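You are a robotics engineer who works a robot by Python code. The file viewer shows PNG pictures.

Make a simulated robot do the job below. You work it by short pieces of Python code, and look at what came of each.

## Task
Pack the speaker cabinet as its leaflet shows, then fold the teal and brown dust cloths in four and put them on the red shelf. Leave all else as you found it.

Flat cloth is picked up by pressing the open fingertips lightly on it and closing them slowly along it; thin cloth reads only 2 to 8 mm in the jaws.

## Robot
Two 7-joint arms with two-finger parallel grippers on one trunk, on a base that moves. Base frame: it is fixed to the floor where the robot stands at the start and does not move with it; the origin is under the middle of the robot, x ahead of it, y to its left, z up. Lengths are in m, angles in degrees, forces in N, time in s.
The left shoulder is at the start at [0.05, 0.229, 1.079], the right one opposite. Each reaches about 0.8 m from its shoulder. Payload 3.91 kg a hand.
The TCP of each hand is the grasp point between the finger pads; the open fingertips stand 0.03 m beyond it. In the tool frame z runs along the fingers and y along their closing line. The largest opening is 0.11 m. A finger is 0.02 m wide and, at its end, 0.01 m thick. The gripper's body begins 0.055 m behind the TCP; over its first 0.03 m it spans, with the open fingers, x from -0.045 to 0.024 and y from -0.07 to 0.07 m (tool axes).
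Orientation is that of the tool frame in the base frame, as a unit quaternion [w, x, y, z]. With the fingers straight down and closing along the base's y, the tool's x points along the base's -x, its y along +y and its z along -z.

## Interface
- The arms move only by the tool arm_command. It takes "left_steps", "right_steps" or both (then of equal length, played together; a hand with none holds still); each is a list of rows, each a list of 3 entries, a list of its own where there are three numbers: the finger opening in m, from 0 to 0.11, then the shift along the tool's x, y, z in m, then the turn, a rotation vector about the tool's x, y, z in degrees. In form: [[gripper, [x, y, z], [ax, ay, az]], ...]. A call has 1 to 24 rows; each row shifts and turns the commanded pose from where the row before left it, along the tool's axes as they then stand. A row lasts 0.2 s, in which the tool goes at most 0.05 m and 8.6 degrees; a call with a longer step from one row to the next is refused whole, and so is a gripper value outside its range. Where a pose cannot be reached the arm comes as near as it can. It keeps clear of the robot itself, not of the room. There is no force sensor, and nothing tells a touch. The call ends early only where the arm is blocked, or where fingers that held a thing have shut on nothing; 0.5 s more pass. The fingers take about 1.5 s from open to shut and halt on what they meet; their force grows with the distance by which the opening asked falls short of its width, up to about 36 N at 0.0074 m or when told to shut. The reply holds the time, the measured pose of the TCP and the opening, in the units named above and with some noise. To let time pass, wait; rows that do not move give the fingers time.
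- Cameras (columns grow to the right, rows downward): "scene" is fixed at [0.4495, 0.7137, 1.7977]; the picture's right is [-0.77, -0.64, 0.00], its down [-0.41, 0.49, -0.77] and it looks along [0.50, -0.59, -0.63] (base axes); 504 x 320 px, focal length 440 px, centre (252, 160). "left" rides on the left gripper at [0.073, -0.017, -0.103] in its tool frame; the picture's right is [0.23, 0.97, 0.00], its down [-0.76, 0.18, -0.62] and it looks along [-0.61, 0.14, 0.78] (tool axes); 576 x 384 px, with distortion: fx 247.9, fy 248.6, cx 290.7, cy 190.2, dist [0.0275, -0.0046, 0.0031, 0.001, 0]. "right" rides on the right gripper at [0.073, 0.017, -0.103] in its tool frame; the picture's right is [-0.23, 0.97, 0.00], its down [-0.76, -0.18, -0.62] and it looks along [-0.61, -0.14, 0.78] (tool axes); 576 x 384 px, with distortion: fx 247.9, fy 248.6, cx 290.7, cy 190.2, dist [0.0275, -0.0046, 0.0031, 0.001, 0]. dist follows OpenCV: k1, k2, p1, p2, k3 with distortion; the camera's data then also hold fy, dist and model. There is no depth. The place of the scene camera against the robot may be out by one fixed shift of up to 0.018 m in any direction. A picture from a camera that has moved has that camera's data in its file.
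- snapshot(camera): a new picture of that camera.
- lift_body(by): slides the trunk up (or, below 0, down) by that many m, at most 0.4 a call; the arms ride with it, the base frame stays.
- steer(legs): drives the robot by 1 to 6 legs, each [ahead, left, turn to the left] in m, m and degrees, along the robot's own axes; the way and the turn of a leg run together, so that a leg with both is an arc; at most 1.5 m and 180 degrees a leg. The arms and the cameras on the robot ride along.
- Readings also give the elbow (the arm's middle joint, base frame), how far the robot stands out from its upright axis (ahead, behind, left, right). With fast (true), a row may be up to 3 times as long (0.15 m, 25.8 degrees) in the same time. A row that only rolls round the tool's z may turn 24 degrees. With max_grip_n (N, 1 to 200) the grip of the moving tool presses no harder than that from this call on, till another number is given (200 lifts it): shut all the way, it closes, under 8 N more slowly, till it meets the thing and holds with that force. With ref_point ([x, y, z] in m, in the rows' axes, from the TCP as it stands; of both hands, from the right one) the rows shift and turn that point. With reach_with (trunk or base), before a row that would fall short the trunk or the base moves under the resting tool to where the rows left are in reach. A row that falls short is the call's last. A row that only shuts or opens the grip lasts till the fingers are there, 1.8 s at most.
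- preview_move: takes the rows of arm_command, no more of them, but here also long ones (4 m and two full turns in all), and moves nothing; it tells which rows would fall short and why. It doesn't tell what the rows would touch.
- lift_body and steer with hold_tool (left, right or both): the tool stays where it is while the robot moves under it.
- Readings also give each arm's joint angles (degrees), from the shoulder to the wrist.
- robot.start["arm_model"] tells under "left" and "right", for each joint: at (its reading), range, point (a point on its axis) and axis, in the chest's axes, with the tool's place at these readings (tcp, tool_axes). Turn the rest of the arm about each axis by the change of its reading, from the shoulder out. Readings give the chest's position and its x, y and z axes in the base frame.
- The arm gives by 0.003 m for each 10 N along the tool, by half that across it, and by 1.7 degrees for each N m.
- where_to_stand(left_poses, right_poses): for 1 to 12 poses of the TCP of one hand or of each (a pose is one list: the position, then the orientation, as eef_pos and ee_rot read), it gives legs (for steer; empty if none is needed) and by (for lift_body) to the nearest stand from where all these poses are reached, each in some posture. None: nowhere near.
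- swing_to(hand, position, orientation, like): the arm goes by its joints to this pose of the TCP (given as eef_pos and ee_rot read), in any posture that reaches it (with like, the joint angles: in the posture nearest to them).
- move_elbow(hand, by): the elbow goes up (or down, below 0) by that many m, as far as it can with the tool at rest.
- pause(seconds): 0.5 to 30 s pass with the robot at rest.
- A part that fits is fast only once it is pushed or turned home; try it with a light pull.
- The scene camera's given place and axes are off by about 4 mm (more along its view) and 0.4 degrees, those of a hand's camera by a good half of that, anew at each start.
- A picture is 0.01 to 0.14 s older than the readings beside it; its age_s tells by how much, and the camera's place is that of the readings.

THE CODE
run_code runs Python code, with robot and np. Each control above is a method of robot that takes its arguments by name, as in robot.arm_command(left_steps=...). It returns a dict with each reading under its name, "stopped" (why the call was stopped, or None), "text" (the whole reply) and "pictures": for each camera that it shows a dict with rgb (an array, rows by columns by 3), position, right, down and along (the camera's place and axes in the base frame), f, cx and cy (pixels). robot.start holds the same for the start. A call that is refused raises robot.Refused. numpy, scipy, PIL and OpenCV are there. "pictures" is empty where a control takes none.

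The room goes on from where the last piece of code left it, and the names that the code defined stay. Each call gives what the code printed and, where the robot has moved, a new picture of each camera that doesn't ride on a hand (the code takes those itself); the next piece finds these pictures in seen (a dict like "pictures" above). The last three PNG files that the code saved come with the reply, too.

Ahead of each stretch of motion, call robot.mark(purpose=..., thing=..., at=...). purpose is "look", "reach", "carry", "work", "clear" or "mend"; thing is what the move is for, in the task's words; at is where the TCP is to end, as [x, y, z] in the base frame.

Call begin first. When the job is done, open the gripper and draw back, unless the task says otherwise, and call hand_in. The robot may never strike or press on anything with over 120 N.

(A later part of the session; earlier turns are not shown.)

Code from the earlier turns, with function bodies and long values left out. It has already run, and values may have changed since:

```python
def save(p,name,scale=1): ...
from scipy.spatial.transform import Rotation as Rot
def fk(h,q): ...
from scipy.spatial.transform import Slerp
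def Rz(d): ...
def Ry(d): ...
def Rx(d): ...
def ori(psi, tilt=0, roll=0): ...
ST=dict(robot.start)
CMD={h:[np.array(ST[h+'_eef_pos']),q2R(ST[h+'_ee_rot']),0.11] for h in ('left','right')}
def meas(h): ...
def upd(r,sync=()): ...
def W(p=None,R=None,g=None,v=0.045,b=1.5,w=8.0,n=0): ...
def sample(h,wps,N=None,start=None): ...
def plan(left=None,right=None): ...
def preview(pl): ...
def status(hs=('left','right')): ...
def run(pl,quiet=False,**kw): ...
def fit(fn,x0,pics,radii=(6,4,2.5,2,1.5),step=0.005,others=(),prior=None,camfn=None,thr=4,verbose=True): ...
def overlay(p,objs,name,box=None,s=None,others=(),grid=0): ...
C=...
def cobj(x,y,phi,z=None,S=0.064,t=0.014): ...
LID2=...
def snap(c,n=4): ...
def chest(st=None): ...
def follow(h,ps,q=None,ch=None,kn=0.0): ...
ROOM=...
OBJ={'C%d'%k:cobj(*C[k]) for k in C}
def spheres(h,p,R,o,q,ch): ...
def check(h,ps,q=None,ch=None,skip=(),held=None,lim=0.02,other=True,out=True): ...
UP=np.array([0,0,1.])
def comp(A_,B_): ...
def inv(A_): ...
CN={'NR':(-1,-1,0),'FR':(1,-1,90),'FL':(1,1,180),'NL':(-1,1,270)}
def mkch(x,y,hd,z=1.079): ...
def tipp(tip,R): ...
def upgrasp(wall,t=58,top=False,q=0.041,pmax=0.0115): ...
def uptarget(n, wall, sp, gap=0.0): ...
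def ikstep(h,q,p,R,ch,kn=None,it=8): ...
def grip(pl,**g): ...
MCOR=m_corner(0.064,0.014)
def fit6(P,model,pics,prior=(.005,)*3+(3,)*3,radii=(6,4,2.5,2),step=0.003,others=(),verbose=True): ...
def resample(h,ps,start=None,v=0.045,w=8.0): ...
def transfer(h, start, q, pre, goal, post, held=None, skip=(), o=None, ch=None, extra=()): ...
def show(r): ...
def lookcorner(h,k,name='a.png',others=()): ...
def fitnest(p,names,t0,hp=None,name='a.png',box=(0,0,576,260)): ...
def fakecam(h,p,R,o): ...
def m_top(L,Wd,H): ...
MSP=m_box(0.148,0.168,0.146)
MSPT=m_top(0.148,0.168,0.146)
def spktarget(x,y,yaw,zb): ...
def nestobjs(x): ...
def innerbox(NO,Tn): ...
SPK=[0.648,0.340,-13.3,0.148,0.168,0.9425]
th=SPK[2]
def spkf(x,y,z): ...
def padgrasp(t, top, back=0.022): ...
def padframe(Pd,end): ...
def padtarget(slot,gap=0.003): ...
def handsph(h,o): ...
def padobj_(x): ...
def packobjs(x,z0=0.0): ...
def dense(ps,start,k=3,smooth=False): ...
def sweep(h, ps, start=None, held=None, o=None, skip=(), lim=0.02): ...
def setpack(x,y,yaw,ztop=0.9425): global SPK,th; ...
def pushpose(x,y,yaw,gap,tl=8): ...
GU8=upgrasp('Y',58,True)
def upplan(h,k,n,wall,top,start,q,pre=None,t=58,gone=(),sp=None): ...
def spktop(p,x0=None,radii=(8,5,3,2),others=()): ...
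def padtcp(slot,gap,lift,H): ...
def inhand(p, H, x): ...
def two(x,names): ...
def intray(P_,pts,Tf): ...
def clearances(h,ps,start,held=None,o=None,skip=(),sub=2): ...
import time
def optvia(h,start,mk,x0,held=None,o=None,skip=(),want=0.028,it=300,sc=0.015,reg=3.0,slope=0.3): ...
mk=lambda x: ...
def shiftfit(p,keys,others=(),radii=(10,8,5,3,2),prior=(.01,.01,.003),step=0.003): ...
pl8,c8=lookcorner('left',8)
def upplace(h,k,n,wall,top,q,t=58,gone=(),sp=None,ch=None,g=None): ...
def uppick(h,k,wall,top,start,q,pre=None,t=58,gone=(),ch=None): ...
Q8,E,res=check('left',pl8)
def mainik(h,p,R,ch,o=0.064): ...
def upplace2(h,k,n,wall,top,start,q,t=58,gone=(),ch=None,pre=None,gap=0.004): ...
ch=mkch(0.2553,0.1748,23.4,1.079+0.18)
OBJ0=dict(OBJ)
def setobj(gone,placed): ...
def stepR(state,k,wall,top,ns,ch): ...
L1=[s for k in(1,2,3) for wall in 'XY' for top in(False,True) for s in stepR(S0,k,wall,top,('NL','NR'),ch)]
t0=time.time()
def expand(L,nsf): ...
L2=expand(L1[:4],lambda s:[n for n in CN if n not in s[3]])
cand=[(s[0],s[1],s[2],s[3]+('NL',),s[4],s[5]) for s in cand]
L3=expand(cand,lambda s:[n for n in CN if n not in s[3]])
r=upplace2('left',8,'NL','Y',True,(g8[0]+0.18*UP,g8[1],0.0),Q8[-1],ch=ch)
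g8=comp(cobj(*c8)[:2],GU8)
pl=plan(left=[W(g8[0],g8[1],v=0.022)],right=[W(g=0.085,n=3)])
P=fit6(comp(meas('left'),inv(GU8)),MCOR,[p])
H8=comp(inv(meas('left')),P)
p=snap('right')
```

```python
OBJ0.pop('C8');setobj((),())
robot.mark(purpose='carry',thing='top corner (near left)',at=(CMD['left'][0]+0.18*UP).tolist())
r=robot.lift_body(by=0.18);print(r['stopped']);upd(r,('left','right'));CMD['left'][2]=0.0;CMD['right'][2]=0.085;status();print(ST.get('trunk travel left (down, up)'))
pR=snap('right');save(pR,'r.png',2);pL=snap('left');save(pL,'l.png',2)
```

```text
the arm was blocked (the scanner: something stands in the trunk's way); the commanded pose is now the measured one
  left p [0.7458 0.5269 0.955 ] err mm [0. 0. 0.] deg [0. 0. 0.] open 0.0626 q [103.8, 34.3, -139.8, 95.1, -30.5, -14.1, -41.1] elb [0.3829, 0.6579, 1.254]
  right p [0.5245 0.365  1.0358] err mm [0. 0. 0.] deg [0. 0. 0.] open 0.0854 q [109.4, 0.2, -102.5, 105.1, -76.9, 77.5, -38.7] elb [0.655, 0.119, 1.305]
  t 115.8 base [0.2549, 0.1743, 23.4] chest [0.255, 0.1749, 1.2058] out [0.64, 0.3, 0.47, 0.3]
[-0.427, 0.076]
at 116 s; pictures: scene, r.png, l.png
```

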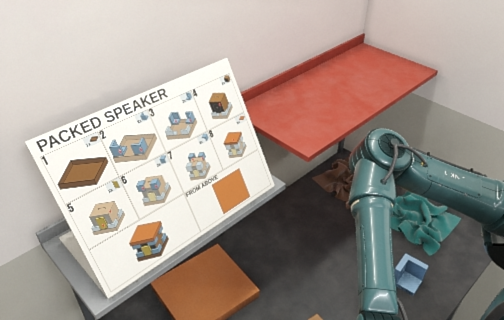

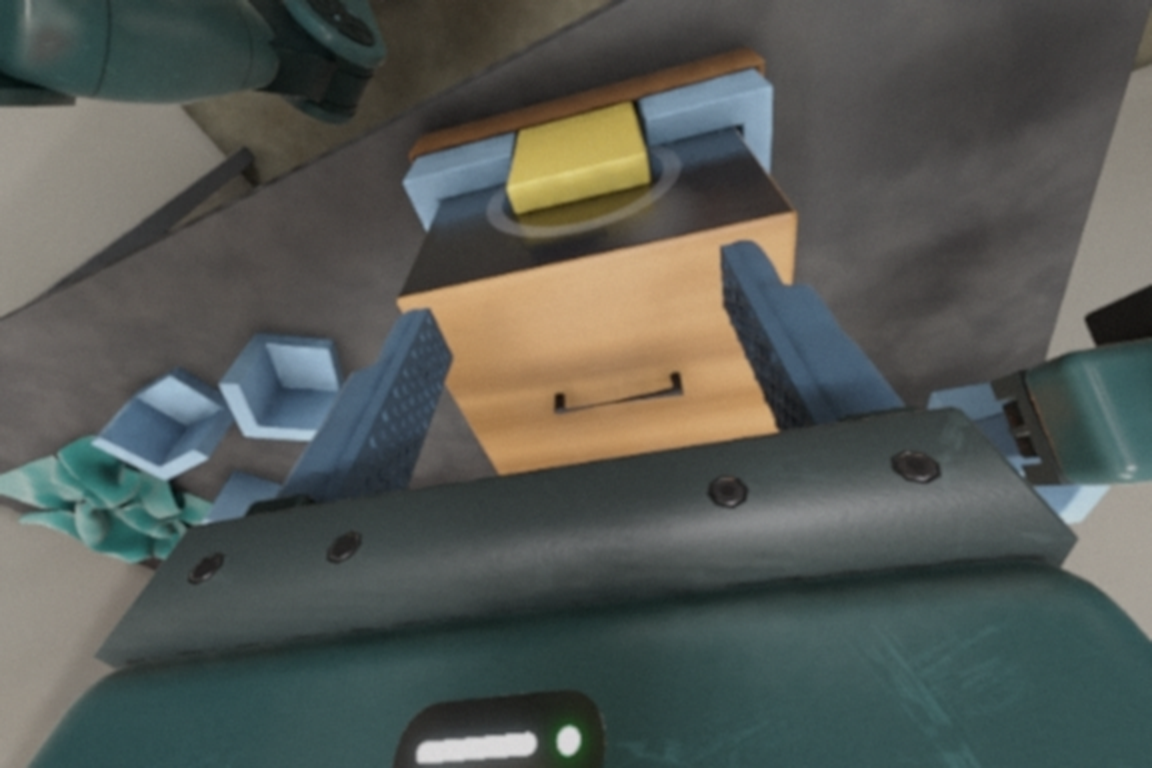

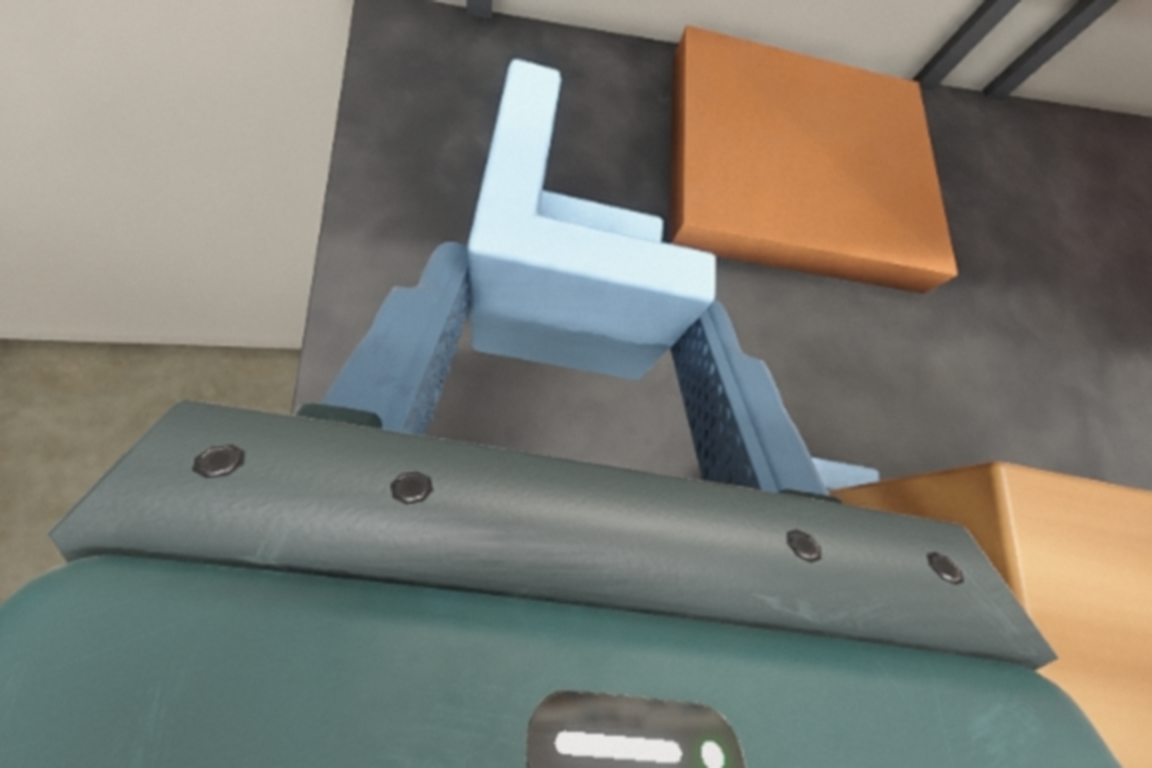

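```python
ch=chest();t0=time.time()
P=fit6(comp(meas('left'),H8),MCOR,[pL]);H8=comp(inv(meas('left')),P)
x=spktop(pR,others=());SR=x
for n in ('NL','NR'):
    r=upplace2('left',8,n,'Y',True,tuple(CMD['left']),ST['left_joint angles'],ch=ch);print(n,show(r));print(preview({'left':r['ps']}))
    globals()['rL'+n]=r
S0=(tuple(CMD['right']),np.array(ST['right_joint angles']),(),(),0,[])
L1=[s for k,wall,top in((1,'Y',True),(1,'Y',False),(2,'Y',False),(3,'Y',False)) for s in stepR(S0,k,wall,top,('NL','NR'),ch)]
L1.sort(key=lambda s:s[4])
for s in L1: print(round(s[4]),s[5],s[1].round(0))
setobj((),());print(time.time()-t0)
```

```text
fit [(165, 0.3)]
   d [-0.  -0.5 -0.1] [-0.5  0.1 -0. ]
  fit [(88, 0.11)]
spk [  0.6147   0.3368 -16.4043   0.9469]
NL ({'ok': True, 'cost': 837, 'm': 4, 'c': {'spk': 0.004, 'handle': 0.025, 'padN': 0.012}, 'tr': 523, 'n': 14}, [102.0, 9.0, -118.0, 80.0, 120.0, -96.0, -158.0])
every row is in reach
NR ({'ok': True, 'cost': 839, 'm': 2, 'c': {'spk': 0.004, 'handle': 0.01, 'padN': 0.01}, 'tr': 459, 'n': 18}, [110.0, 25.0, -124.0, 113.0, 133.0, -44.0, -71.0])
left hand would fall short: row 14, 15, 18 (row 14: the arm would meet the other arm; short by 0.023 m and 7.0 degrees; the last pose is in reach with the trunk moved by -0.35 m; with reach_with the robot looks for a place from which the rows are in reach)
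1245 [(1, 'Y', True, 'NR', 17, 18, 12, 19, 481, 764)] [ 104.   -5. -115.   88.  -55.   91.   33.]
1308 [(2, 'Y', False, 'NL', 16, 12, 23, 26, 538, 770)] [ 83.   8. -91.  75. -65.  78. -77.]
1374 [(1, 'Y', False, 'NL', 17, 20, 27, 30, 585, 789)] [ 83.   8. -91.  75. -65.  78. -77.]
1376 [(1, 'Y', True, 'NL', 17, 20, 12, 26, 481, 895)] [ 100.    4. -116.   75.  -38.   64.   91.]
1412 [(3, 'Y', False, 'NL', 8, 2, 15, 20, 516, 896)] [  90.    7. -100.   75.  -56.   72.  -80.]
1468 [(3, 'Y', False, 'NR', 8, 2, 15, 25, 516, 952)] [ 102.   -4. -113.   88.  -58.   93. -146.]
1483 [(2, 'Y', False, 'NR', 16, 7, 23, 34, 538, 945)] [ 105.   -5. -117.   88.  -54.   90. -148.]
11.261152744293213
at 116 s; pictures: scene
```

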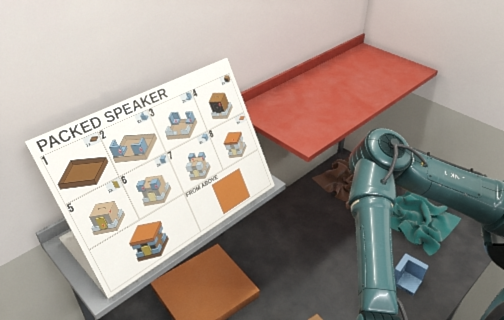

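```python
def both(plL,plR,qL=None,qR=None,ch=None):
    ch=ch or chest();QL,_=follow('left',plL,qL,ch);QR,_=follow('right',plR,qR,ch);dm=[]
    for a,b,qa,qb in zip(plL,plR,QL,QR):
        X,r,_=spheres('left',a[0],a[1],max(a[2],0.06),qa,ch);Y,s,_=spheres('right',b[0],b[1],max(b[2],0.06),qb,ch);dm.append((np.linalg.norm(X[:,None]-Y[None],axis=2)-r[:,None]-s).min())
    print('  arms apart',np.round(min(dm),3),int(np.argmin(dm)))
def pregrasp(k,wall,top,c=None,t=58):
    G=upgrasp(wall,t,top);c=C[k] if c is None else c;g=comp(cobj(*c)[:2],G);dd=c[2]+(0 if wall=='X' else 90);return g[0]+Rz(dd)@[-0.03,0,0.045],g[1]
def outdir(n): sx,sy,_=CN[n];return Rz(th)@np.array([sx,sy,0.])
T=uptarget('NL','Y',SPK,0.0);aL=comp(T,inv(H8))
sl=Slerp([0,1],Rot.from_matrix([CMD['left'][1],aL[1]]))
wl=[W(CMD['left'][0]+[-0.02,0.0,0.075],sl(0.3).as_matrix(),b=3,w=7),W(aL[0]+0.085*UP+0.02*outdir('NL'),aL[1],b=3),W(aL[0]+0.022*UP+0.009*outdir('NL'),v=0.025)]
pp=pregrasp(1,'Y',True);r1=uppick('right',1,'Y',True,tuple(CMD['right']),ST['right_joint angles'],None,ch=ch)
wr=r1['wps'][:-1];print([(w['p'].round(3) if w['p'] is not None else None) for w in wr])
pl=plan(left=wl,right=wr);print(preview(pl))
sweep('left',pl['left'],held=H8+(MCOR,),o=0.064,lim=0.03);sweep('right',pl['right'],lim=0.03);Q,E,res=check('left',pl['left'],held=H8+(MCOR,),other=False);check('right',pl['right'],other=False);both(pl['left'],pl['right']);print(Q.round(0))
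```

```text
[array([0.593, 0.175, 1.008]), array([ 0.661, -0.014,  0.88 ])]
every row is in reach
  sweep left 15 {('spk', 'held'): (0.009, 15.0), ('padN', 'held'): (0.0247, 15.0)}
  sweep right 15 {('C2', 'finger'): (0.027, 15.0)}
  left n 15 ikerr 0.0003 margin [51. 33.  1. 47. 41. 12.  7.] qend [ 104.   10. -119.   81.  121.  -97. -158.] {('spk', 'held'): (0.009, 14)}
  right n 15 ikerr 0.0000 margin [62. 31. 35. 17. 87. 35. 43.] qend [  73.   74. -112.   88.  -37.   80. -129.] {}
  arms apart 0.134 0
[[ 112.   30. -146.   97.  -11.   -8.  -53.]
 [ 117.   29. -146.   97.   68.   -7. -128.]
 [ 119.   30. -142.   96.  103.  -17. -161.]
 [ 116.   34. -131.   95.  102.  -34. -164.]
 [ 115.   33. -125.   94.  104.  -46. -165.]
 [ 115.   31. -123.   93.  107.  -55. -165.]
 [ 115.   29. -121.   92.  109.  -64. -165.]
 [ 114.   26. -119.   91.  112.  -73. -164.]
 [ 113.   24. -117.   89.  114.  -81. -163.]
 [ 112.   21. -115.   87.  116.  -89. -161.]
 [ 110.   18. -114.   86.  119.  -96. -160.]
 [ 108.   15. -113.   83.  121. -103. -159.]
 [ 108.   13. -116.   83.  123. -102. -158.]
 [ 106.   12. -118.   83.  122.  -99. -158.]
 [ 104.   10. -119.   81.  121.  -97. -158.]]
at 116 s; pictures: scene
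```

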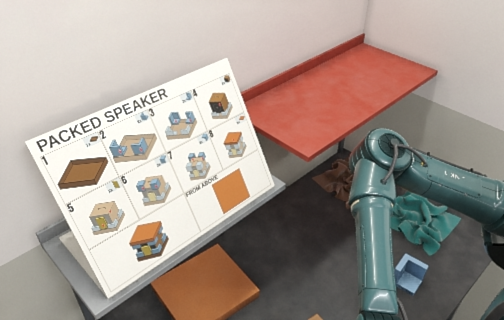

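```python
def fkw(h,q,ch=None):
    ch=ch or chest();t,T,_,_=fk(h,q);return ch[0]+ch[1]@t,ch[1]@T
def jpath(h,qs,g,ch=None,n=60):
    from scipy.interpolate import CubicSpline
    qs=np.array(qs,float);s=np.r_[0,np.cumsum(np.linalg.norm(np.diff(qs,axis=0),axis=1))];cs=CubicSpline(s/s[-1],qs,bc_type='natural')
    return [fkw(h,cs(t),ch)+(g,) for t in np.linspace(0,1,n+1)[1:]]
q0=np.array(ST['left_joint angles']);print(fkw('left',q0)[0]-CMD['left'][0])
pa=aL[0]+0.085*UP+0.02*outdir('NL')
q1,e=ikstep('left',[108,15,-113,83,-59,103,21],pa,aL[1],ch);print(q1,e)
for dq in ([0]*7,[8,4,0,0,0,0,0],[8,6,0,0,0,-5,0],[10,6,0,-3,0,-8,0]):
    qm=q0+(q1-q0)*0.4+np.array(dq);ps=resample('left',jpath('left',[q0,qm,q1],0.0),w=7.8)
    ps=ps+sample('left',[W(aL[0]+0.022*UP+0.009*outdir('NL'),aL[1],v=0.025)],start=ps[-1])
    sweep('left',ps,held=H8+(MCOR,),o=0.064,lim=0.04);Q,E,res=check('left',ps,held=H8+(MCOR,),other=False);print(np.array([p_[0] for p_ in ps])[::2].round(3).tolist())
print(Q.round(0))
```

```text
[-0.00032879 -0.00016589 -0.0002209 ]
[ 110.93371277   13.8486645  -116.35458699   84.1557788   -55.01091799
  102.52286206   21.12108622] 2.290972939198686e-06
  sweep left 17 {('spk', 'finger'): (0.0129, 3.0), ('spk', 'held'): (-0.0515, 8.3), ('padF', 'held'): (0.0002, 5.7), ('FL', 'held'): (0.0217, 6.0), ('handle', 'held'): (-0.0035, 8.0), ('padN', 'held'): (0.0247, 17.0)}
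  left n 17 ikerr 0.0001 margin [ 50.  29.   8.  50. 114.  21. 128.] qend [ 110.    6. -128.   81.  -50.   91.   17.] {('spk', 'held'): (-0.0511, 7), ('spk', 'finger'): (-0.0039, 5), ('padF', 'held'): (0.0043, 5), ('handle', 'held'): (0.0014, 7)}
[[0.743, 0.5, 0.955], [0.728, 0.455, 0.957], [0.702, 0.424, 0.962], [0.672, 0.408, 0.972], [0.643, 0.407, 0.988], [0.619, 0.416, 1.013], [0.6, 0.429, 1.044], [0.595, 0.432, 1.042], [0.6, 0.422, 1.0]]
  sweep left 17 {('spk', 'held'): (-0.0012, 9.0), ('handle', 'held'): (0.0115, 9.7), ('padN', 'held'): (0.0247, 17.0)}
  left n 17 ikerr 0.0001 margin [ 49.  29.   7.  50. 114.  20. 129.] qend [ 110.    6. -128.   81.  -50.   91.   17.] {('spk', 'held'): (0.0005, 9), ('handle', 'held'): (0.0119, 8)}
[[0.749, 0.507, 0.978], [0.74, 0.475, 1.018], [0.715, 0.454, 1.037], [0.685, 0.442, 1.041], [0.655, 0.435, 1.042], [0.626, 0.434, 1.046], [0.602, 0.435, 1.056], [0.595, 0.432, 1.042], [0.6, 0.422, 1.0]]
  sweep left 16 {('spk', 'held'): (0.0059, 9.3), ('handle', 'held'): (0.0166, 9.0), ('padN', 'held'): (0.0247, 16.0)}
  left n 16 ikerr 0.0002 margin [ 48.  29.   7.  50. 114.  20. 130.] qend [ 110.    6. -128.   81.  -50.   91.   17.] {('spk', 'held'): (0.0062, 8), ('handle', 'held'): (0.0166, 8)}
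[[0.752, 0.508, 0.989], [0.741, 0.479, 1.038], [0.713, 0.458, 1.051], [0.68, 0.445, 1.05], [0.647, 0.439, 1.048], [0.617, 0.436, 1.051], [0.592, 0.436, 1.063], [0.597, 0.427, 1.021]]
  sweep left 17 {('spk', 'held'): (0.009, 17.0), ('handle', 'held'): (0.0278, 10.3), ('padN', 'held'): (0.0247, 17.0)}
  left n 17 ikerr 0.0002 margin [ 45.  29.   6.  51. 114.  20. 129.] qend [ 110.    6. -128.   81.  -50.   91.   17.] {('spk', 'held'): (0.009, 16)}
[[0.76, 0.519, 0.995], [0.765, 0.5, 1.069], [0.741, 0.477, 1.084], [0.709, 0.459, 1.076], [0.673, 0.447, 1.066], [0.638, 0.44, 1.059], [0.606, 0.437, 1.059], [0.595, 0.432, 1.042], [0.6, 0.422, 1.0]]
[[ 107.   35. -136.   93.  -25.   -4.  -43.]
 [ 114.   32. -137.   91.  -20.    6.  -41.]
 [ 120.   29. -140.   88.  -18.   17.  -35.]
 [ 124.   26. -141.   87.  -20.   26.  -27.]
 [ 125.   24. -140.   86.  -25.   35.  -20.]
 [ 125.   23. -137.   86.  -30.   43.  -13.]
 [ 124.   22. -135.   85.  -35.   50.   -7.]
 [ 123.   21. -132.   85.  -38.   58.   -2.]
 [ 122.   19. -131.   85.  -40.   65.    1.]
 [ 121.   17. -130.   84.  -42.   71.    5.]
 [ 121.   15. -130.   84.  -43.   77.    7.]
 [ 120.   13. -129.   84.  -43.   83.   10.]
 [ 120.   11. -129.   84.  -44.   89.   12.]
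 [ 119.    8. -129.   84.  -45.   95.   14.]
 [ 116.    8. -129.   84.  -47.   93.   16.]
 [ 113.    7. -128.   83.  -49.   92.   17.]
 [ 110.    6. -128.   81.  -50.   91.   17.]]
at 116 s; pictures: none, as the robot has not moved
```

```python
qm=q0+(q1-q0)*0.4+np.array([9,9,0,-2,0,-8,0]);ps=resample('left',jpath('left',[q0,qm,q1],0.0),w=8.0)
ps=ps+sample('left',[W(aL[0]+0.022*UP+0.009*outdir('NL'),aL[1],v=0.03)],start=ps[-1])
c=clearances('left',ps,CMD['left'],H8+(MCOR,),0.064,sub=1);print({k:v.round(3).tolist() for k,v in c.items() if v.min()<0.05})
pl={'left':ps,'right':sample('right',wr,len(ps))};print(len(ps),preview(pl));both(pl['left'],pl['right']);Q,E,res=check('left',ps,held=H8+(MCOR,),other=False);print(Q[:5].round(0))
```

```text
{'spk': [0.097, 0.095, 0.096, 0.088, 0.068, 0.047, 0.036, 0.026, 0.019, 0.017, 0.019, 0.026, 0.026, 0.02, 0.013, 0.009], 'handle': [0.136, 0.157, 0.155, 0.141, 0.123, 0.101, 0.075, 0.048, 0.033, 0.034, 0.049, 0.071, 0.073, 0.063, 0.046, 0.032], 'padN': [0.189, 0.219, 0.232, 0.221, 0.204, 0.186, 0.163, 0.135, 0.109, 0.089, 0.078, 0.08, 0.077, 0.065, 0.046, 0.025]}
16 every row is in reach
  arms apart 0.143 0
  left n 16 ikerr 0.0002 margin [ 46.  29.   6.  51. 114.  20. 130.] qend [ 110.    6. -128.   81.  -50.   91.   17.] {('spk', 'held'): (0.009, 15)}
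[[ 108.   35. -136.   93.  -25.   -2.  -42.]
 [ 115.   33. -138.   91.  -20.   10.  -39.]
 [ 121.   30. -141.   89.  -19.   21.  -32.]
 [ 124.   28. -141.   88.  -22.   30.  -24.]
 [ 124.   26. -139.   87.  -28.   39.  -16.]]
at 116 s; pictures: scene
```

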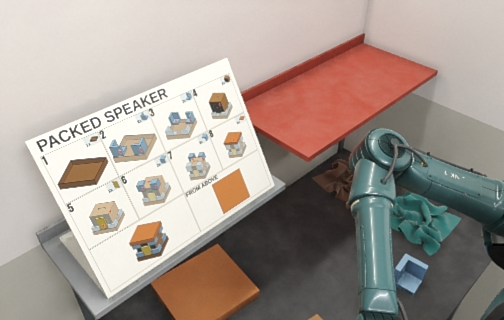

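```python
ps2=[(p_+0.013*np.exp(-((i-8.5)/2.5)**2)*UP,R_,g_) for i,(p_,R_,g_) in enumerate(ps)]
pl={'left':ps2,'right':sample('right',wr,len(ps))};t=preview(pl);print(t)
if 'every row is in reach' in t:
    robot.mark(purpose='carry',thing='top corner (near left)',at=aL[0].tolist())
    run(pl)
    p=snap('left');P=fit6(comp(meas('left'),H8),MCOR,[p]);L20=p
    overlay(p,[P+(MCOR,),OBJ['spk'],OBJ['handle']],'l.png',(0,0,576,280),2)
    pR,c1=lookcorner('right',1)
```

```text
every row is in reach
  left p [0.6003 0.4225 0.9996] err mm [ 0.7  0.1 -0.4] deg [-0.  -0.1 -0.1] open 0.0626 q [109.2, 6.6, -127.3, 81.1, -51.6, 91.4, 17.9] elb [0.4739, 0.5409, 1.298]
  right p [ 0.6597 -0.0139  0.8798] err mm [-0.9  0.2 -0.1] deg [ 0.4 -0.1 -0.3] open 0.0854 q [70.4, 74.5, -109.3, 88.2, -37.6, 79.4, -129.2] elb [0.594, -0.2479, 1.167]
  t 119.5 base [0.2549, 0.1743, 23.4] chest [0.2551, 0.175, 1.2071] out [0.55, 0.3, 0.32, 0.58]
  fit [(153, 0.33)]
   d [ 1.2 -0.7  0.6] [0.3 0.4 0.2]
  fit [(190, 0.23)]
[ 6.02400e-01 -1.08000e-02  5.19303e+01  7.79500e-01] [ 6.02000e-01 -9.90000e-03  5.28243e+01]
at 119 s; pictures: scene, l.png, a.png
```

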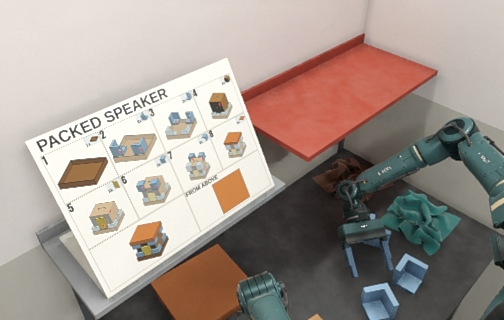

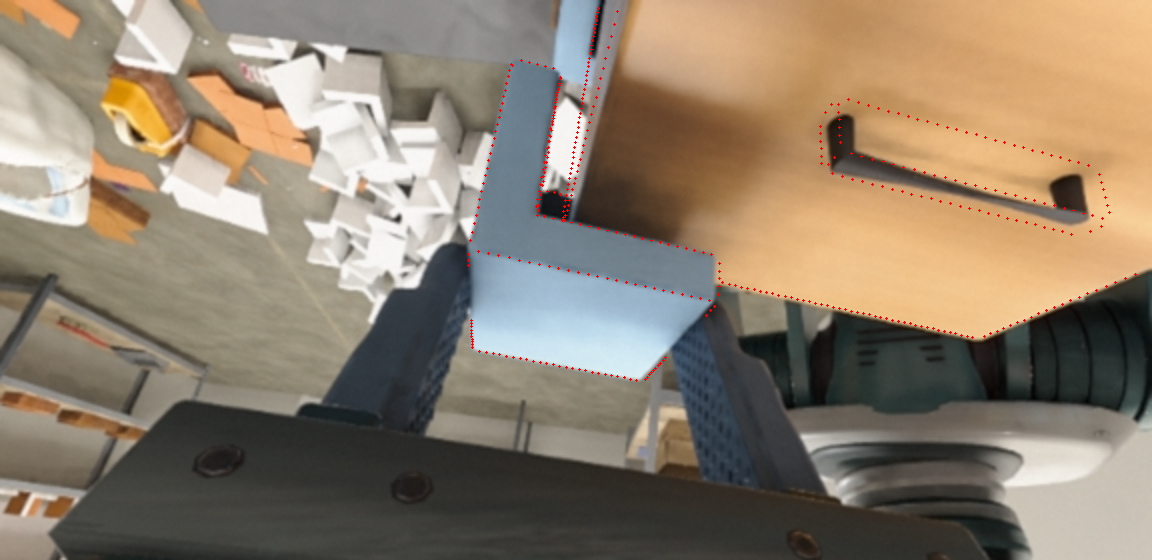

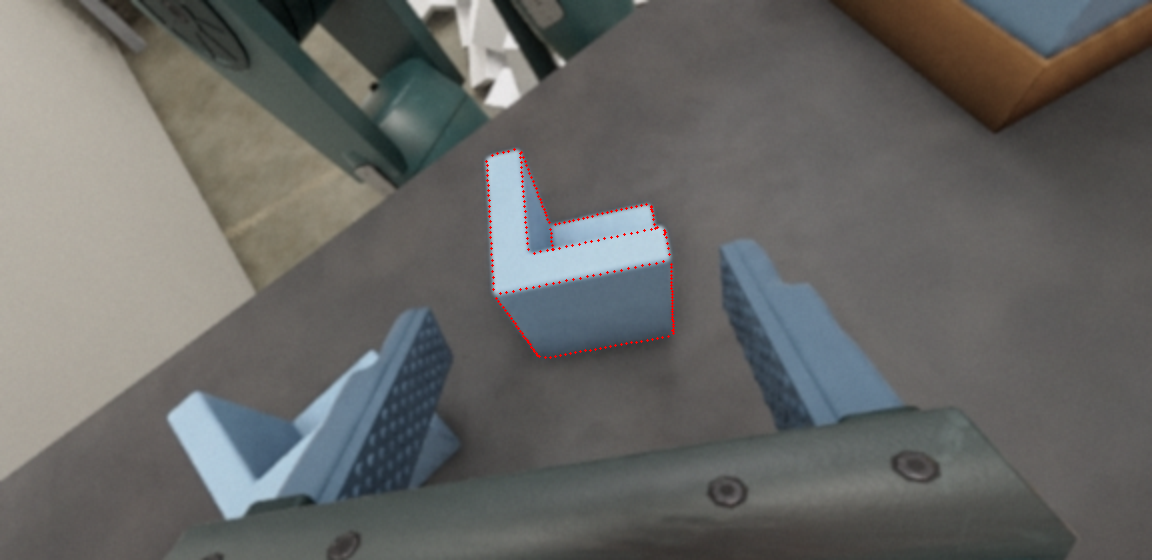

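```python
def spkfit(p,oth,x0=None,radii=(7,5,3,2)):
    x=fit(lambda x:[(np.array([x[0],x[1],x[3]-0.146]),Rz(x[2]),MSPT)],x0 or SPK[:3]+[SPK[5]],[p],radii=radii,step=0.002,prior=[.01,.01,2,.004],others=oth);print('spk',x.round(4));return x
def spo(x): return (np.array([x[0],x[1],x[3]-0.146]),Rz(x[2]),MSP)
x=spkfit(L20,[P+(MCOR,)]);overlay(L20,[P+(MCOR,),spo(x)],'l.png',(200,0,576,200),4)
print(MSPT[1] if len(MSPT[1])<10 else '')
```

```text
fit [(117, 0.12)]
spk [  0.6132   0.3375 -15.9543   0.9428]
[[[-0.074 -0.084  0.146]
  [ 0.074 -0.084  0.146]]

 [[-0.074  0.084  0.146]
  [ 0.074  0.084  0.146]]

 [[-0.074 -0.084  0.146]
  [-0.074  0.084  0.146]]

 [[ 0.074 -0.084  0.146]
  [ 0.074  0.084  0.146]]]
at 119 s; pictures: l.png
```

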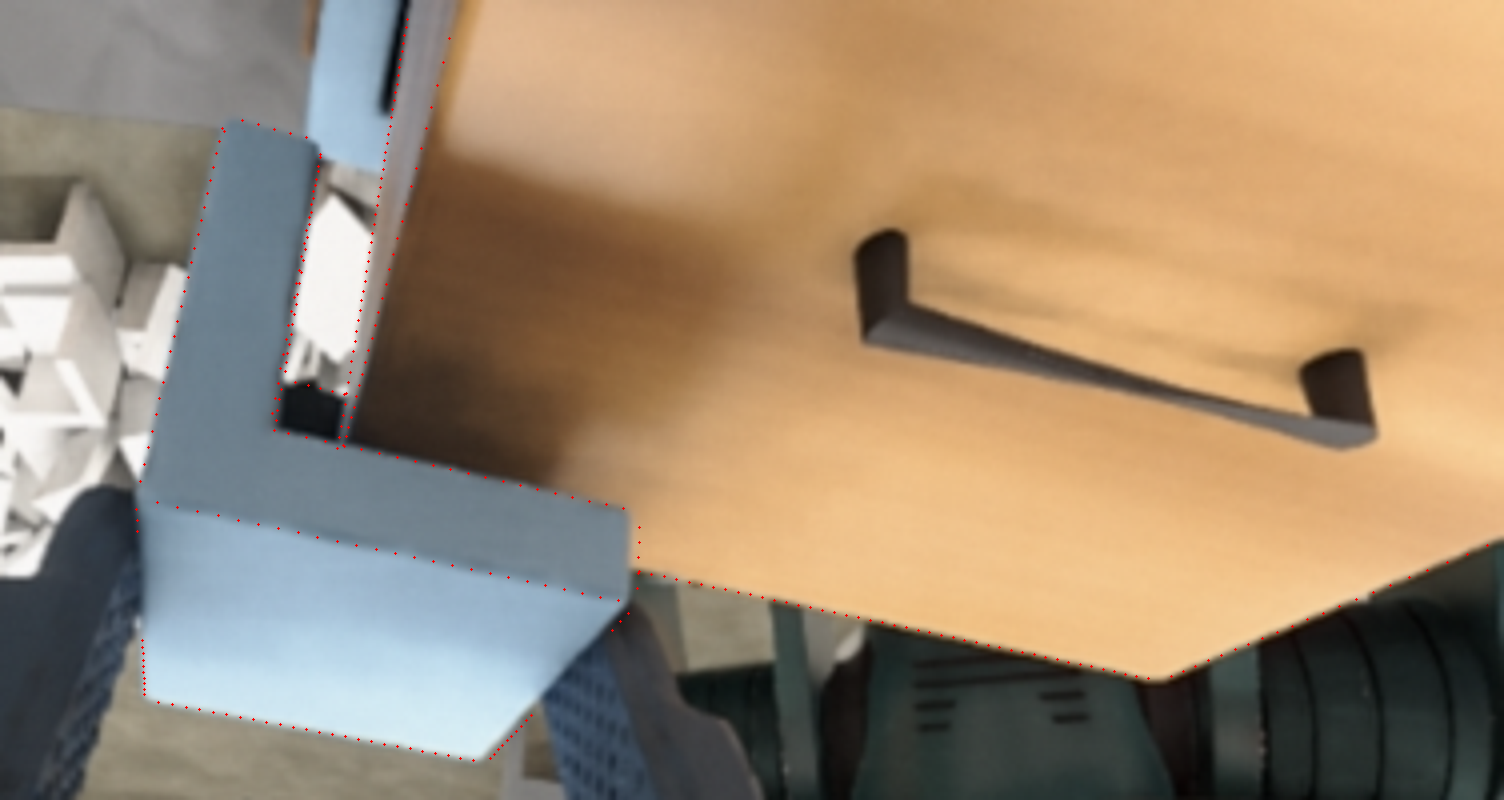

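```python
H8=comp(inv(meas('left')),P);spL=[x[0],x[1],x[2],0.148,0.168,x[3]]
T=uptarget('NL','Y',spL,0.0008);aL=comp(T,inv(H8));print(aL[0],Rot.from_matrix(aL[1]@CMD['left'][1].T).as_rotvec(degrees=True))
G1=upgrasp('Y',58,True);g1=comp(cobj(*c1)[:2],G1);C[1]=list(c1[:3]);OBJ0['C1']=cobj(*C[1]);setobj((),())
pl=plan(left=[W(aL[0]+0.005*UP+0.002*outdir('NL'),aL[1],v=0.012,b=0.5),W(aL[0],v=0.006)],right=[W(g1[0],g1[1],v=0.02)]);print(len(pl['left']),preview(pl));sweep('right',pl['right'])
robot.mark(purpose='carry',thing='top corner (near left)',at=aL[0].tolist())
run(grip(pl,right=0.0))
p=snap('left');P=fit6(comp(meas('left'),H8),MCOR,[p]);x2=spkfit(p,[P+(MCOR,)],list(x),radii=(4,3,2));overlay(p,[P+(MCOR,),spo(x2)],'l.png',(200,0,576,200),4)
print('apex rel',Rz(-x2[2])@(P[0]-np.r_[x2[:2],x2[3]]))
p=snap('right');P1=fit6(comp(meas('right'),inv(G1)),MCOR,[p]);H1=comp(inv(meas('right')),P1);overlay(p,[P1+(MCOR,)],'r.png',(100,0,476,280),2)
```

```text
[0.59951849 0.41172221 0.9773039 ] [-0.32942375 -0.36701916  0.49161818]
3 every row is in reach
  sweep right 3 {('C1', 'finger'): (0.0098, 2.7), ('C2', 'finger'): (0.013, 2.7)}
  left p [0.5995 0.4121 0.9775] err mm [-0.   0.4  0.2] deg [ 0.1  0.2 -0.2] open 0.0626 q [106.6, 5.1, -127.7, 80.5, -52.3, 89.1, 19.3] elb [0.4811, 0.5361, 1.2849]
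  right p [0.6359 0.0025 0.8354] err mm [-1.4 -0.  -1. ] deg [ 0.2 -0.1 -0.4] open 0.0626 q [65.8, 70.7, -112.4, 88.2, -36.0, 71.1, -132.4] elb [0.604, -0.236, 1.151]
  t 122.1 base [0.2549, 0.1743, 23.4] chest [0.2552, 0.1749, 1.2075] out [0.54, 0.3, 0.31, 0.57]
  fit [(160, 0.28)]
   d [ 0.3 -0.  -0.4] [-0.  -0.3 -0.2]
  fit [(90, 0.14)]
spk [  0.6145   0.3373 -16.5638   0.9427]
apex rel [-0.09105171  0.09819609  0.01417918]
  fit [(163, 0.26)]
   d [-0.8 -0.7 -0.5] [-0.4  0.7 -0.4]
at 122 s; pictures: scene, l.png, r.png
```

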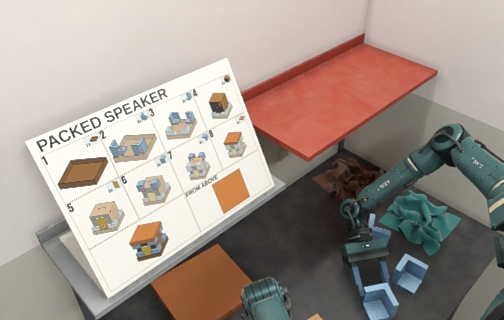

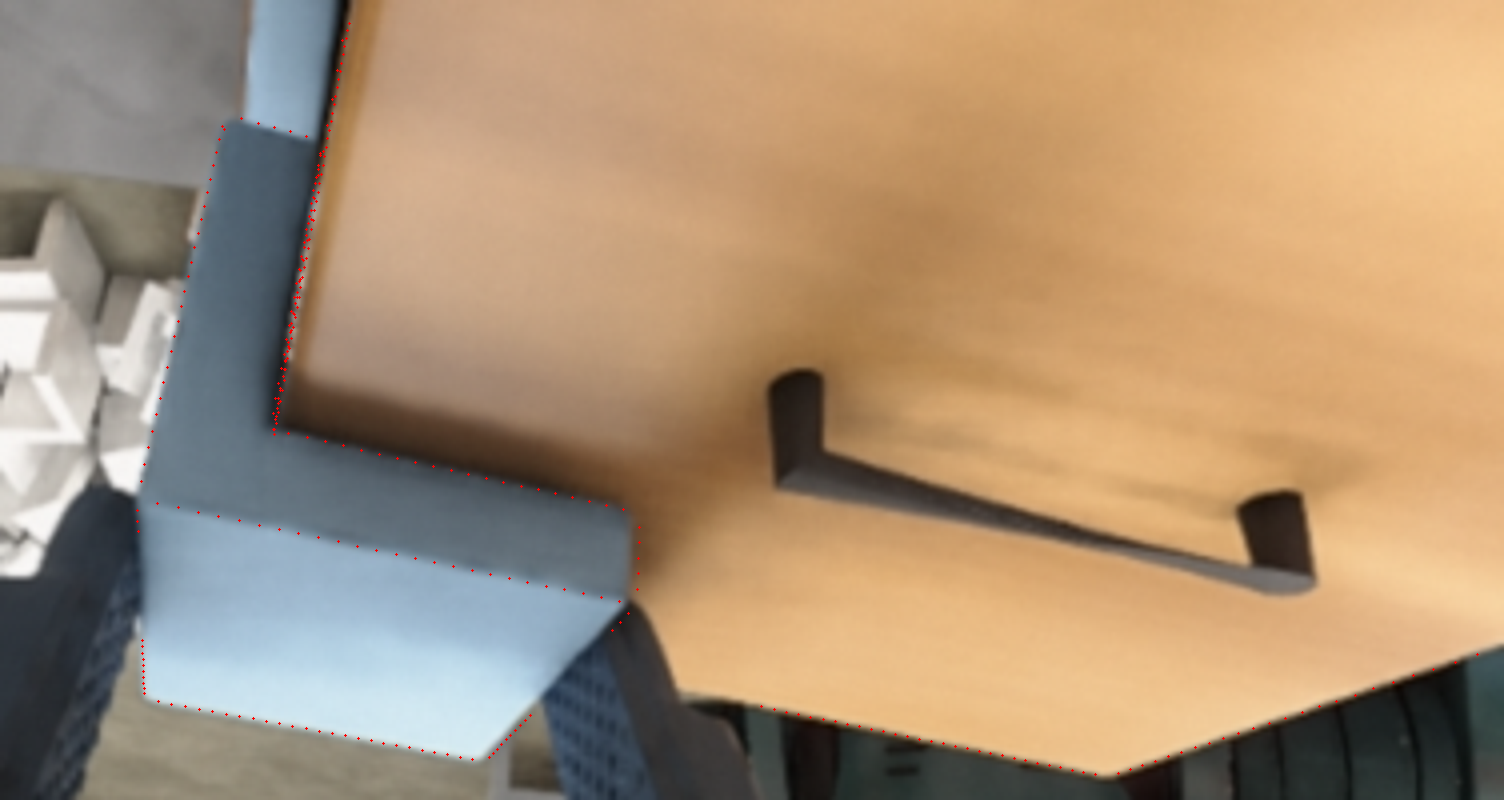

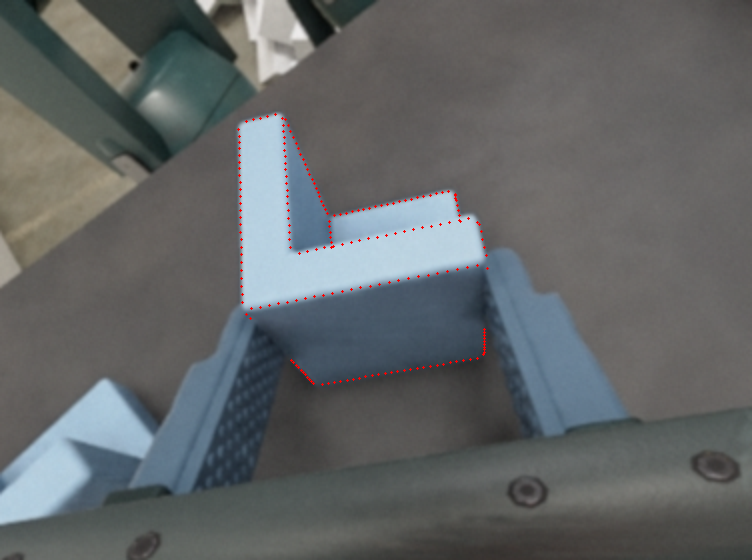

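```python
print(LID2,{k:(ROOM[k][0].round(3),ROOM[k][2][0]) for k in('grey','leaf','red')})
def lidp(c,yaw,sg,z,pitch,lean,top,half=0.1065,off=0.0):
    R=ori(yaw,pitch)@Rx(sg*lean)
    if top: R=R@Rz(180)
    ey=Rz(yaw)@[0,1,0];ext=0.01*abs(R[:,0]@ey)+0.01*abs(R[:,1]@ey)
    return tipp(np.r_[c[:2],z]+Rz(yaw)@[0,sg*(half+ext+off),0],R)
print(lidp(LID2,-12.4,1,0.79,45,20,True)[1][:,2],lidp(LID2,-12.4,-1,0.79,45,20,True)[1][:,2])
def lidkeys(sg,pitch,lean,top,p2=None):
    c=np.array(LID2[:2]);e=np.array(SPK[:2]);p2=pitch if p2 is None else p2
    return [lidp(c,-12.4,sg,0.792,pitch,lean,top),lidp(c+(e-c)*0.36,-14,sg,0.87,pitch,lean,top),lidp(c+(e-c)*0.42,-14,sg,0.99,pitch,lean,top),lidp(e,th,sg,0.99,pitch,lean,top),lidp(e,th,sg,0.95,pitch,lean,top)]
t0=time.time()
for (x,y,hd,z) in ((0.28,0.18,0,1.08),(0.28,0.18,8,1.08),(0.28,0.18,-6,1.08),(0.30,0.19,4,1.08),(0.28,0.18,4,1.0),(0.28,0.18,4,1.15)):
    ch_=mkch(x,y,hd,z)
    for h,sg in(('left',1),('right',-1)):
        s=''
        for pitch in(15,30,45,60):
            for lean in (15,35):
                b=[mainik(h,*k,ch_,0.0) for k in lidkeys(sg,pitch,lean,True)];s+=' p%d/l%d:%d(%s)'%(pitch,lean,max(-1,min(v[0] for v in b)),','.join('%d'%max(-1,b[i][0]) for i in(0,3)))
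        print((x,y,hd,z),h[0],s)
print(time.time()-t0)
```

```text
[  0.96763344   0.28028409 -12.39462612   0.19377737   0.21326427
   0.02165724] {'grey': (array([ 0.41 , -0.437,  0.   ]), [(array([0.378, 0.585, 1.095]), array([0.61 , 1.065, 1.118]))]), 'leaf': (array([ 0.798, -0.477,  1.118]), [(array([-0.005,  0.6  ,  0.   ]), array([0.1 , 1.05, 0.33]))]), 'red': (array([ 0.41 , -0.437,  0.   ]), [(array([0.35 , 0.   , 1.175]), array([0.61 , 0.565, 1.197]))])}
[ 0.57551881 -0.47672528 -0.66446302] [ 0.72240642  0.19135791 -0.66446302]
(0.28, 0.18, 0, 1.08) l  p15/l15:-1(-1,19) p15/l35:-1(-1,25) p30/l15:9(39,11) p30/l35:-1(-1,22) p45/l15:2(57,3) p45/l35:12(25,16) p60/l15:-1(61,-1) p60/l35:13(36,13)
(0.28, 0.18, 0, 1.08) r  p15/l15:11(27,20) p15/l35:4(38,6) p30/l15:13(34,15) p30/l35:-1(44,1) p45/l15:-1(36,-1) p45/l35:-1(46,-1) p60/l15:-1(37,-1) p60/l35:-1(46,-1)
(0.28, 0.18, 8, 1.08) l  p15/l15:-1(-1,26) p15/l35:-1(-1,36) p30/l15:-1(-1,16) p30/l35:-1(-1,28) p45/l15:7(41,8) p45/l35:-1(-1,21) p60/l15:2(49,2) p60/l35:-1(-1,17)
(0.28, 0.18, 8, 1.08) r  p15/l15:11(35,14) p15/l35:-1(49,0) p30/l15:8(47,11) p30/l35:-1(55,-1) p45/l15:-1(49,-1) p45/l35:-1(56,-1) p60/l15:-1(48,-1) p60/l35:-1(55,-1)
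(0.28, 0.18, -6, 1.08) l  p15/l15:-1(20,16) p15/l35:-1(-1,24) p30/l15:5(48,7) p30/l35:-1(18,19) p45/l15:-1(62,0) p45/l35:12(41,14) p60/l15:-1(63,-1) p60/l35:10(48,10)
(0.28, 0.18, -6, 1.08) r  p15/l15:11(12,23) p15/l35:8(26,10) p30/l15:13(23,13) p30/l35:3(33,5) p45/l15:-1(27,-1) p45/l35:-1(36,-1) p60/l15:-1(28,-1) p60/l35:-1(37,-1)
(0.3, 0.19, 4, 1.08) l  p15/l15:-1(-1,19) p15/l35:-1(-1,27) p30/l15:7(43,9) p30/l35:-1(-1,20) p45/l15:0(55,1) p45/l35:12(31,14) p60/l15:-1(58,-1) p60/l35:10(40,10)
(0.3, 0.19, 4, 1.08) r  p15/l15:10(35,13) p15/l35:-1(49,-1) p30/l15:5(45,5) p30/l35:-1(54,-1) p45/l15:-1(46,-1) p45/l35:-1(54,-1) p60/l15:-1(46,-1) p60/l35:-1(53,-1)
(0.28, 0.18, 4, 1.0) l  p15/l15:-1(-1,28) p15/l35:-1(-1,27) p30/l15:10(35,21) p30/l35:-1(-1,30) p45/l15:8(55,12) p45/l35:12(26,23) p60/l15:1(58,4) p60/l35:15(41,17)
(0.28, 0.18, 4, 1.0) r  p15/l15:11(35,25) p15/l35:6(48,11) p30/l15:16(42,20) p30/l35:2(52,6) p45/l15:-1(45,5) p45/l35:-1(54,-1) p60/l15:-1(45,-1) p60/l35:-1(51,-1)
(0.28, 0.18, 4, 1.15) l  p15/l15:-1(-1,19) p15/l35:-1(-1,30) p30/l15:-1(-1,10) p30/l35:-1(-1,23) p45/l15:4(38,4) p45/l35:-1(-1,19) p60/l15:1(45,1) p60/l35:-1(-1,16)
(0.28, 0.18, 4, 1.15) r  p15/l15:11(32,13) p15/l35:0(42,0) p30/l15:10(38,10) p30/l35:-1(47,-1) p45/l15:-1(39,-1) p45/l35:-1(48,-1) p60/l15:-1(39,-1) p60/l35:-1(48,-1)
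5.024432182312012
at 122 s; pictures: none, as the robot has not moved
```

```python
OBJ0.pop('C1');setobj((),('NL',))
# left: seat flush, open, draw back to the left
pL0=CMD['left'][0]+Rz(th)@[0.002,0,0]-0.0008*UP;RL0=CMD['left'][1]
Rpark=lidp(LID2,8,1,0.9,25,15,True)[1];park=np.array([0.575,0.66,1.09])
psL=[(pL0,RL0,0.0),(pL0,RL0,0.08),(pL0,RL0,0.08)]
psL+=sample('left',[W(pL0-0.05*RL0[:,2]+0.015*UP,g=0.08,v=0.03,b=2),W(park,Rpark,g=0.08)],start=psL[-1])
sweep('left',psL[3:],start=psL[2],lim=0.02);check('left',psL[3:],other=False)
T=uptarget('NR','Y',[0.6155,0.3372,-16.5,0.148,0.168,0.946],0.0);aR=comp(T,inv(H1))
def carryplan(h,a,n,H,lift=0.10,q=None,start=None):
    start=start or tuple(CMD[h]);ex=[z*UP+np.array([dx,dy,0]) for z in (0.0,0.05,0.10) for dx,dy in((0,0),(-.04,0),(.04,0),(0,.05),(0,-.05))][1:];best=None
    for hz,o_ in((0.08,0.02),(0.10,0.025),(0.06,0.035)):
        r=transfer(h,start,q if q is not None else ST[h+'_joint angles'],[W(start[0]+lift*UP,g=0.0,b=3)],W(a[0]+hz*UP+o_*outdir(n),a[1],b=2.5),[W(a[0]+0.022*UP+0.009*outdir(n),v=0.028)],held=H+(MCOR,),skip=('table',),o=0.064,extra=ex)
        if not r['ok']: continue
        c=clearances(h,r['ps'],start,H+(MCOR,),0.064,('table',),sub=2);mid=min(v[3:-6].min() for v in c.values());r['mid']=mid;r['cost']+=max(0,0.022-mid)*3e4
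        if best is None or r['cost']<best['cost']: best=r
    print(show(best),best['mid']);return best
rR=carryplan('right',aR,'NR',H1)
c=clearances('right',rR['ps'],CMD['right'],H1+(MCOR,),0.064,sub=1);print({k:v.round(3).tolist() for k,v in c.items() if v.min()<0.03});print(len(psL),len(rR['ps']))
```

```text
sweep left 11 {('spk', 'finger'): (0.0122, 0.3), ('tNL', 'finger'): (0.0066, 0.3)}
  left n 11 ikerr 0.0000 margin [ 43.  27.  19.  40.  96.  19. 153.] qend [ 127.   70. -127.  103.  -68.   59.    7.] {('tNL', 'finger'): (0.0176, 0)}
({'ok': True, 'cost': 740, 'm': 11, 'c': {'spk': 0.009, 'padN': 0.026}, 'tr': 550, 'n': 19}, [104.0, -4.0, -113.0, 90.0, -55.0, 93.0, 34.0]) 0.034346800007477016
{'spk': [0.171, 0.166, 0.156, 0.143, 0.128, 0.115, 0.103, 0.092, 0.077, 0.061, 0.048, 0.038, 0.034, 0.037, 0.04, 0.038, 0.027, 0.015, 0.009], 'padN': [0.254, 0.248, 0.238, 0.223, 0.208, 0.193, 0.18, 0.162, 0.145, 0.13, 0.118, 0.109, 0.103, 0.1, 0.097, 0.09, 0.074, 0.053, 0.026]}
14 19
at 122 s; pictures: none, as the robot has not moved
```

```python
psL=[(pL0,RL0,0.0)]+[(pL0,RL0,0.08)]*3
psL+=sample('left',[W(pL0-0.05*RL0[:,2]+0.015*UP,g=0.08,v=0.03,b=2),W(park,Rpark,g=0.08)],N=len(rR['ps'])-4,start=psL[-1])
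pl={'left':psL,'right':rR['ps']};t=preview(pl);print(t);both(pl['left'],pl['right'])
if 'every row is in reach' in t:
    robot.mark(purpose='carry',thing='top corner (near right)',at=aR[0].tolist())
    run(pl)
    p=snap('right');P=fit6(comp(meas('right'),H1),MCOR,[p]);R31=p
    x=spkfit(p,[P+(MCOR,),OBJ['tNL']],[0.6155,0.3372,-16.5,0.946]);overlay(p,[P+(MCOR,),spo(x),uptarget('NL','X',[x[0],x[1],x[2],0.148,0.168,x[3]])+(MCOR,)],'r.png',(0,0,576,280),2)
```

```text
every row is in reach
  arms apart 0.113 14
  left p [0.5758 0.6604 1.0902] err mm [0.8 0.4 0.2] deg [-0.  -0.  -0.3] open 0.0798 q [123.4, 70.7, -121.5, 103.1, -69.4, 60.8, 7.4] elb [0.1919, 0.71, 1.2629]
  right p [0.5397 0.3081 1.001 ] err mm [ 0.1 -0.4  0.1] deg [ 0.3 -0.1  0. ] open 0.0626 q [102.5, -2.9, -110.9, 90.6, -57.6, 94.6, 35.0] elb [0.6559, 0.1369, 1.2658]
  t 126.4 base [0.2549, 0.1743, 23.4] chest [0.2553, 0.1744, 1.2067] out [0.54, 0.3, 0.58, 0.3]
  fit [(143, 0.35)]
   d [ 0.   0.4 -0.1] [-0.8  0.2  0.3]
  fit [(116, 0.25)]
spk [  0.6147   0.3354 -17.342    0.9458]
at 126 s; pictures: scene, r.png
```

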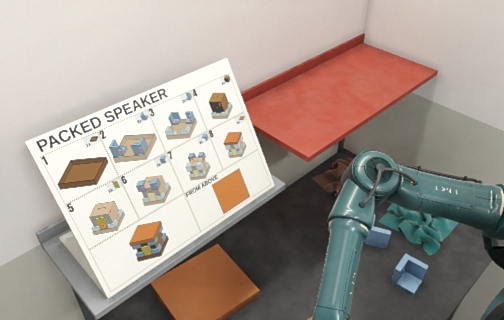

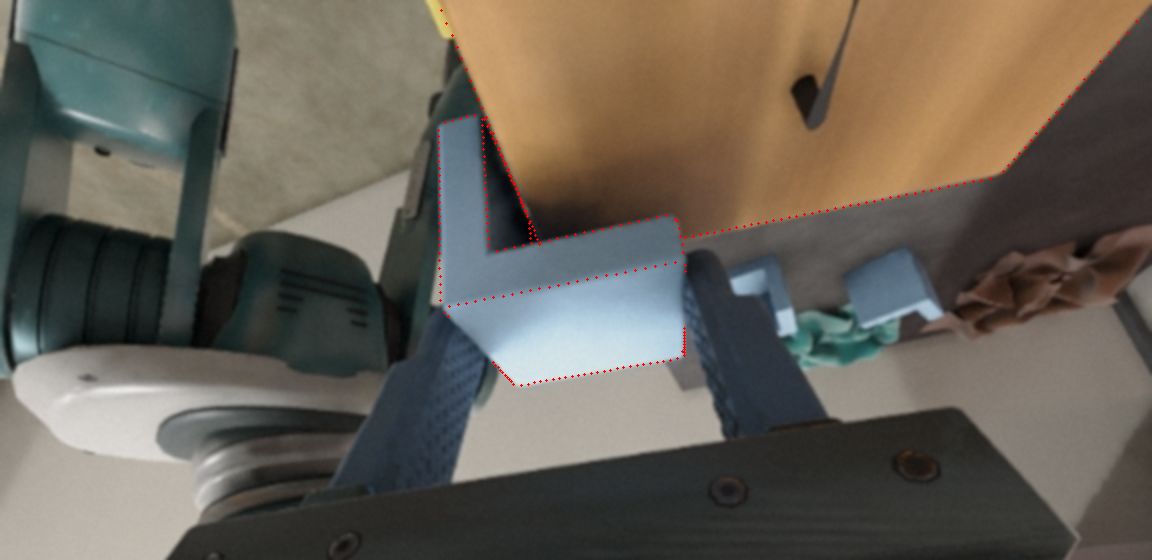

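```python
def seat(h,n,wall,P,x,oth=()):
    H=comp(inv(meas(h)),P);T=uptarget(n,wall,[x[0],x[1],x[2],0.148,0.168,x[3]],0.0002);a=comp(T,inv(H));print(a[0],Rot.from_matrix(a[1]@CMD[h][1].T).as_rotvec(degrees=True).round(1))
    pl=plan(**{h:[W(a[0]+0.005*UP+0.002*outdir(n),a[1],v=0.012,b=0.5),W(a[0],v=0.006)]});t=preview(pl)
    if 'every row is in reach' not in t: print(t);return
    run(pl);p=snap(h);P=fit6(comp(meas(h),H),MCOR,[p]);x2=spkfit(p,[P+(MCOR,)]+list(oth),list(x),radii=(4,3,2));overlay(p,[P+(MCOR,),spo(x2)],'a.png',(100,0,576,220),3)
    print('apex rel',(Rz(-x2[2])@(P[0]-np.r_[x2[:2],x2[3]])).round(4));return p,P,x2
p,P,x2=seat('right','NR','Y',P,x)
```

```text
[0.54954922 0.31263753 0.97960344] [ 0.8 -0.2 -1.1]
  right p [0.5482 0.3114 0.9807] err mm [-1.3 -1.2  1.1] deg [-0.3  0.4 -0. ] open 0.0626 q [100.8, -3.5, -113.5, 88.0, -58.3, 92.5, 33.3] elb [0.657, 0.1401, 1.257]
  t 127.5 base [0.2549, 0.1742, 23.4] chest [0.255, 0.1741, 1.2072] out [0.54, 0.3, 0.58, 0.3]
  fit [(106, 0.23)]
   d [-0.2 -0.   0.6] [-0.5  0.9 -0.3]
  fit [(93, 0.18)]
spk [  0.6148   0.3357 -17.3602   0.9455]
apex rel [-0.0894 -0.1004  0.0165]
at 127 s; pictures: scene, a.png
```

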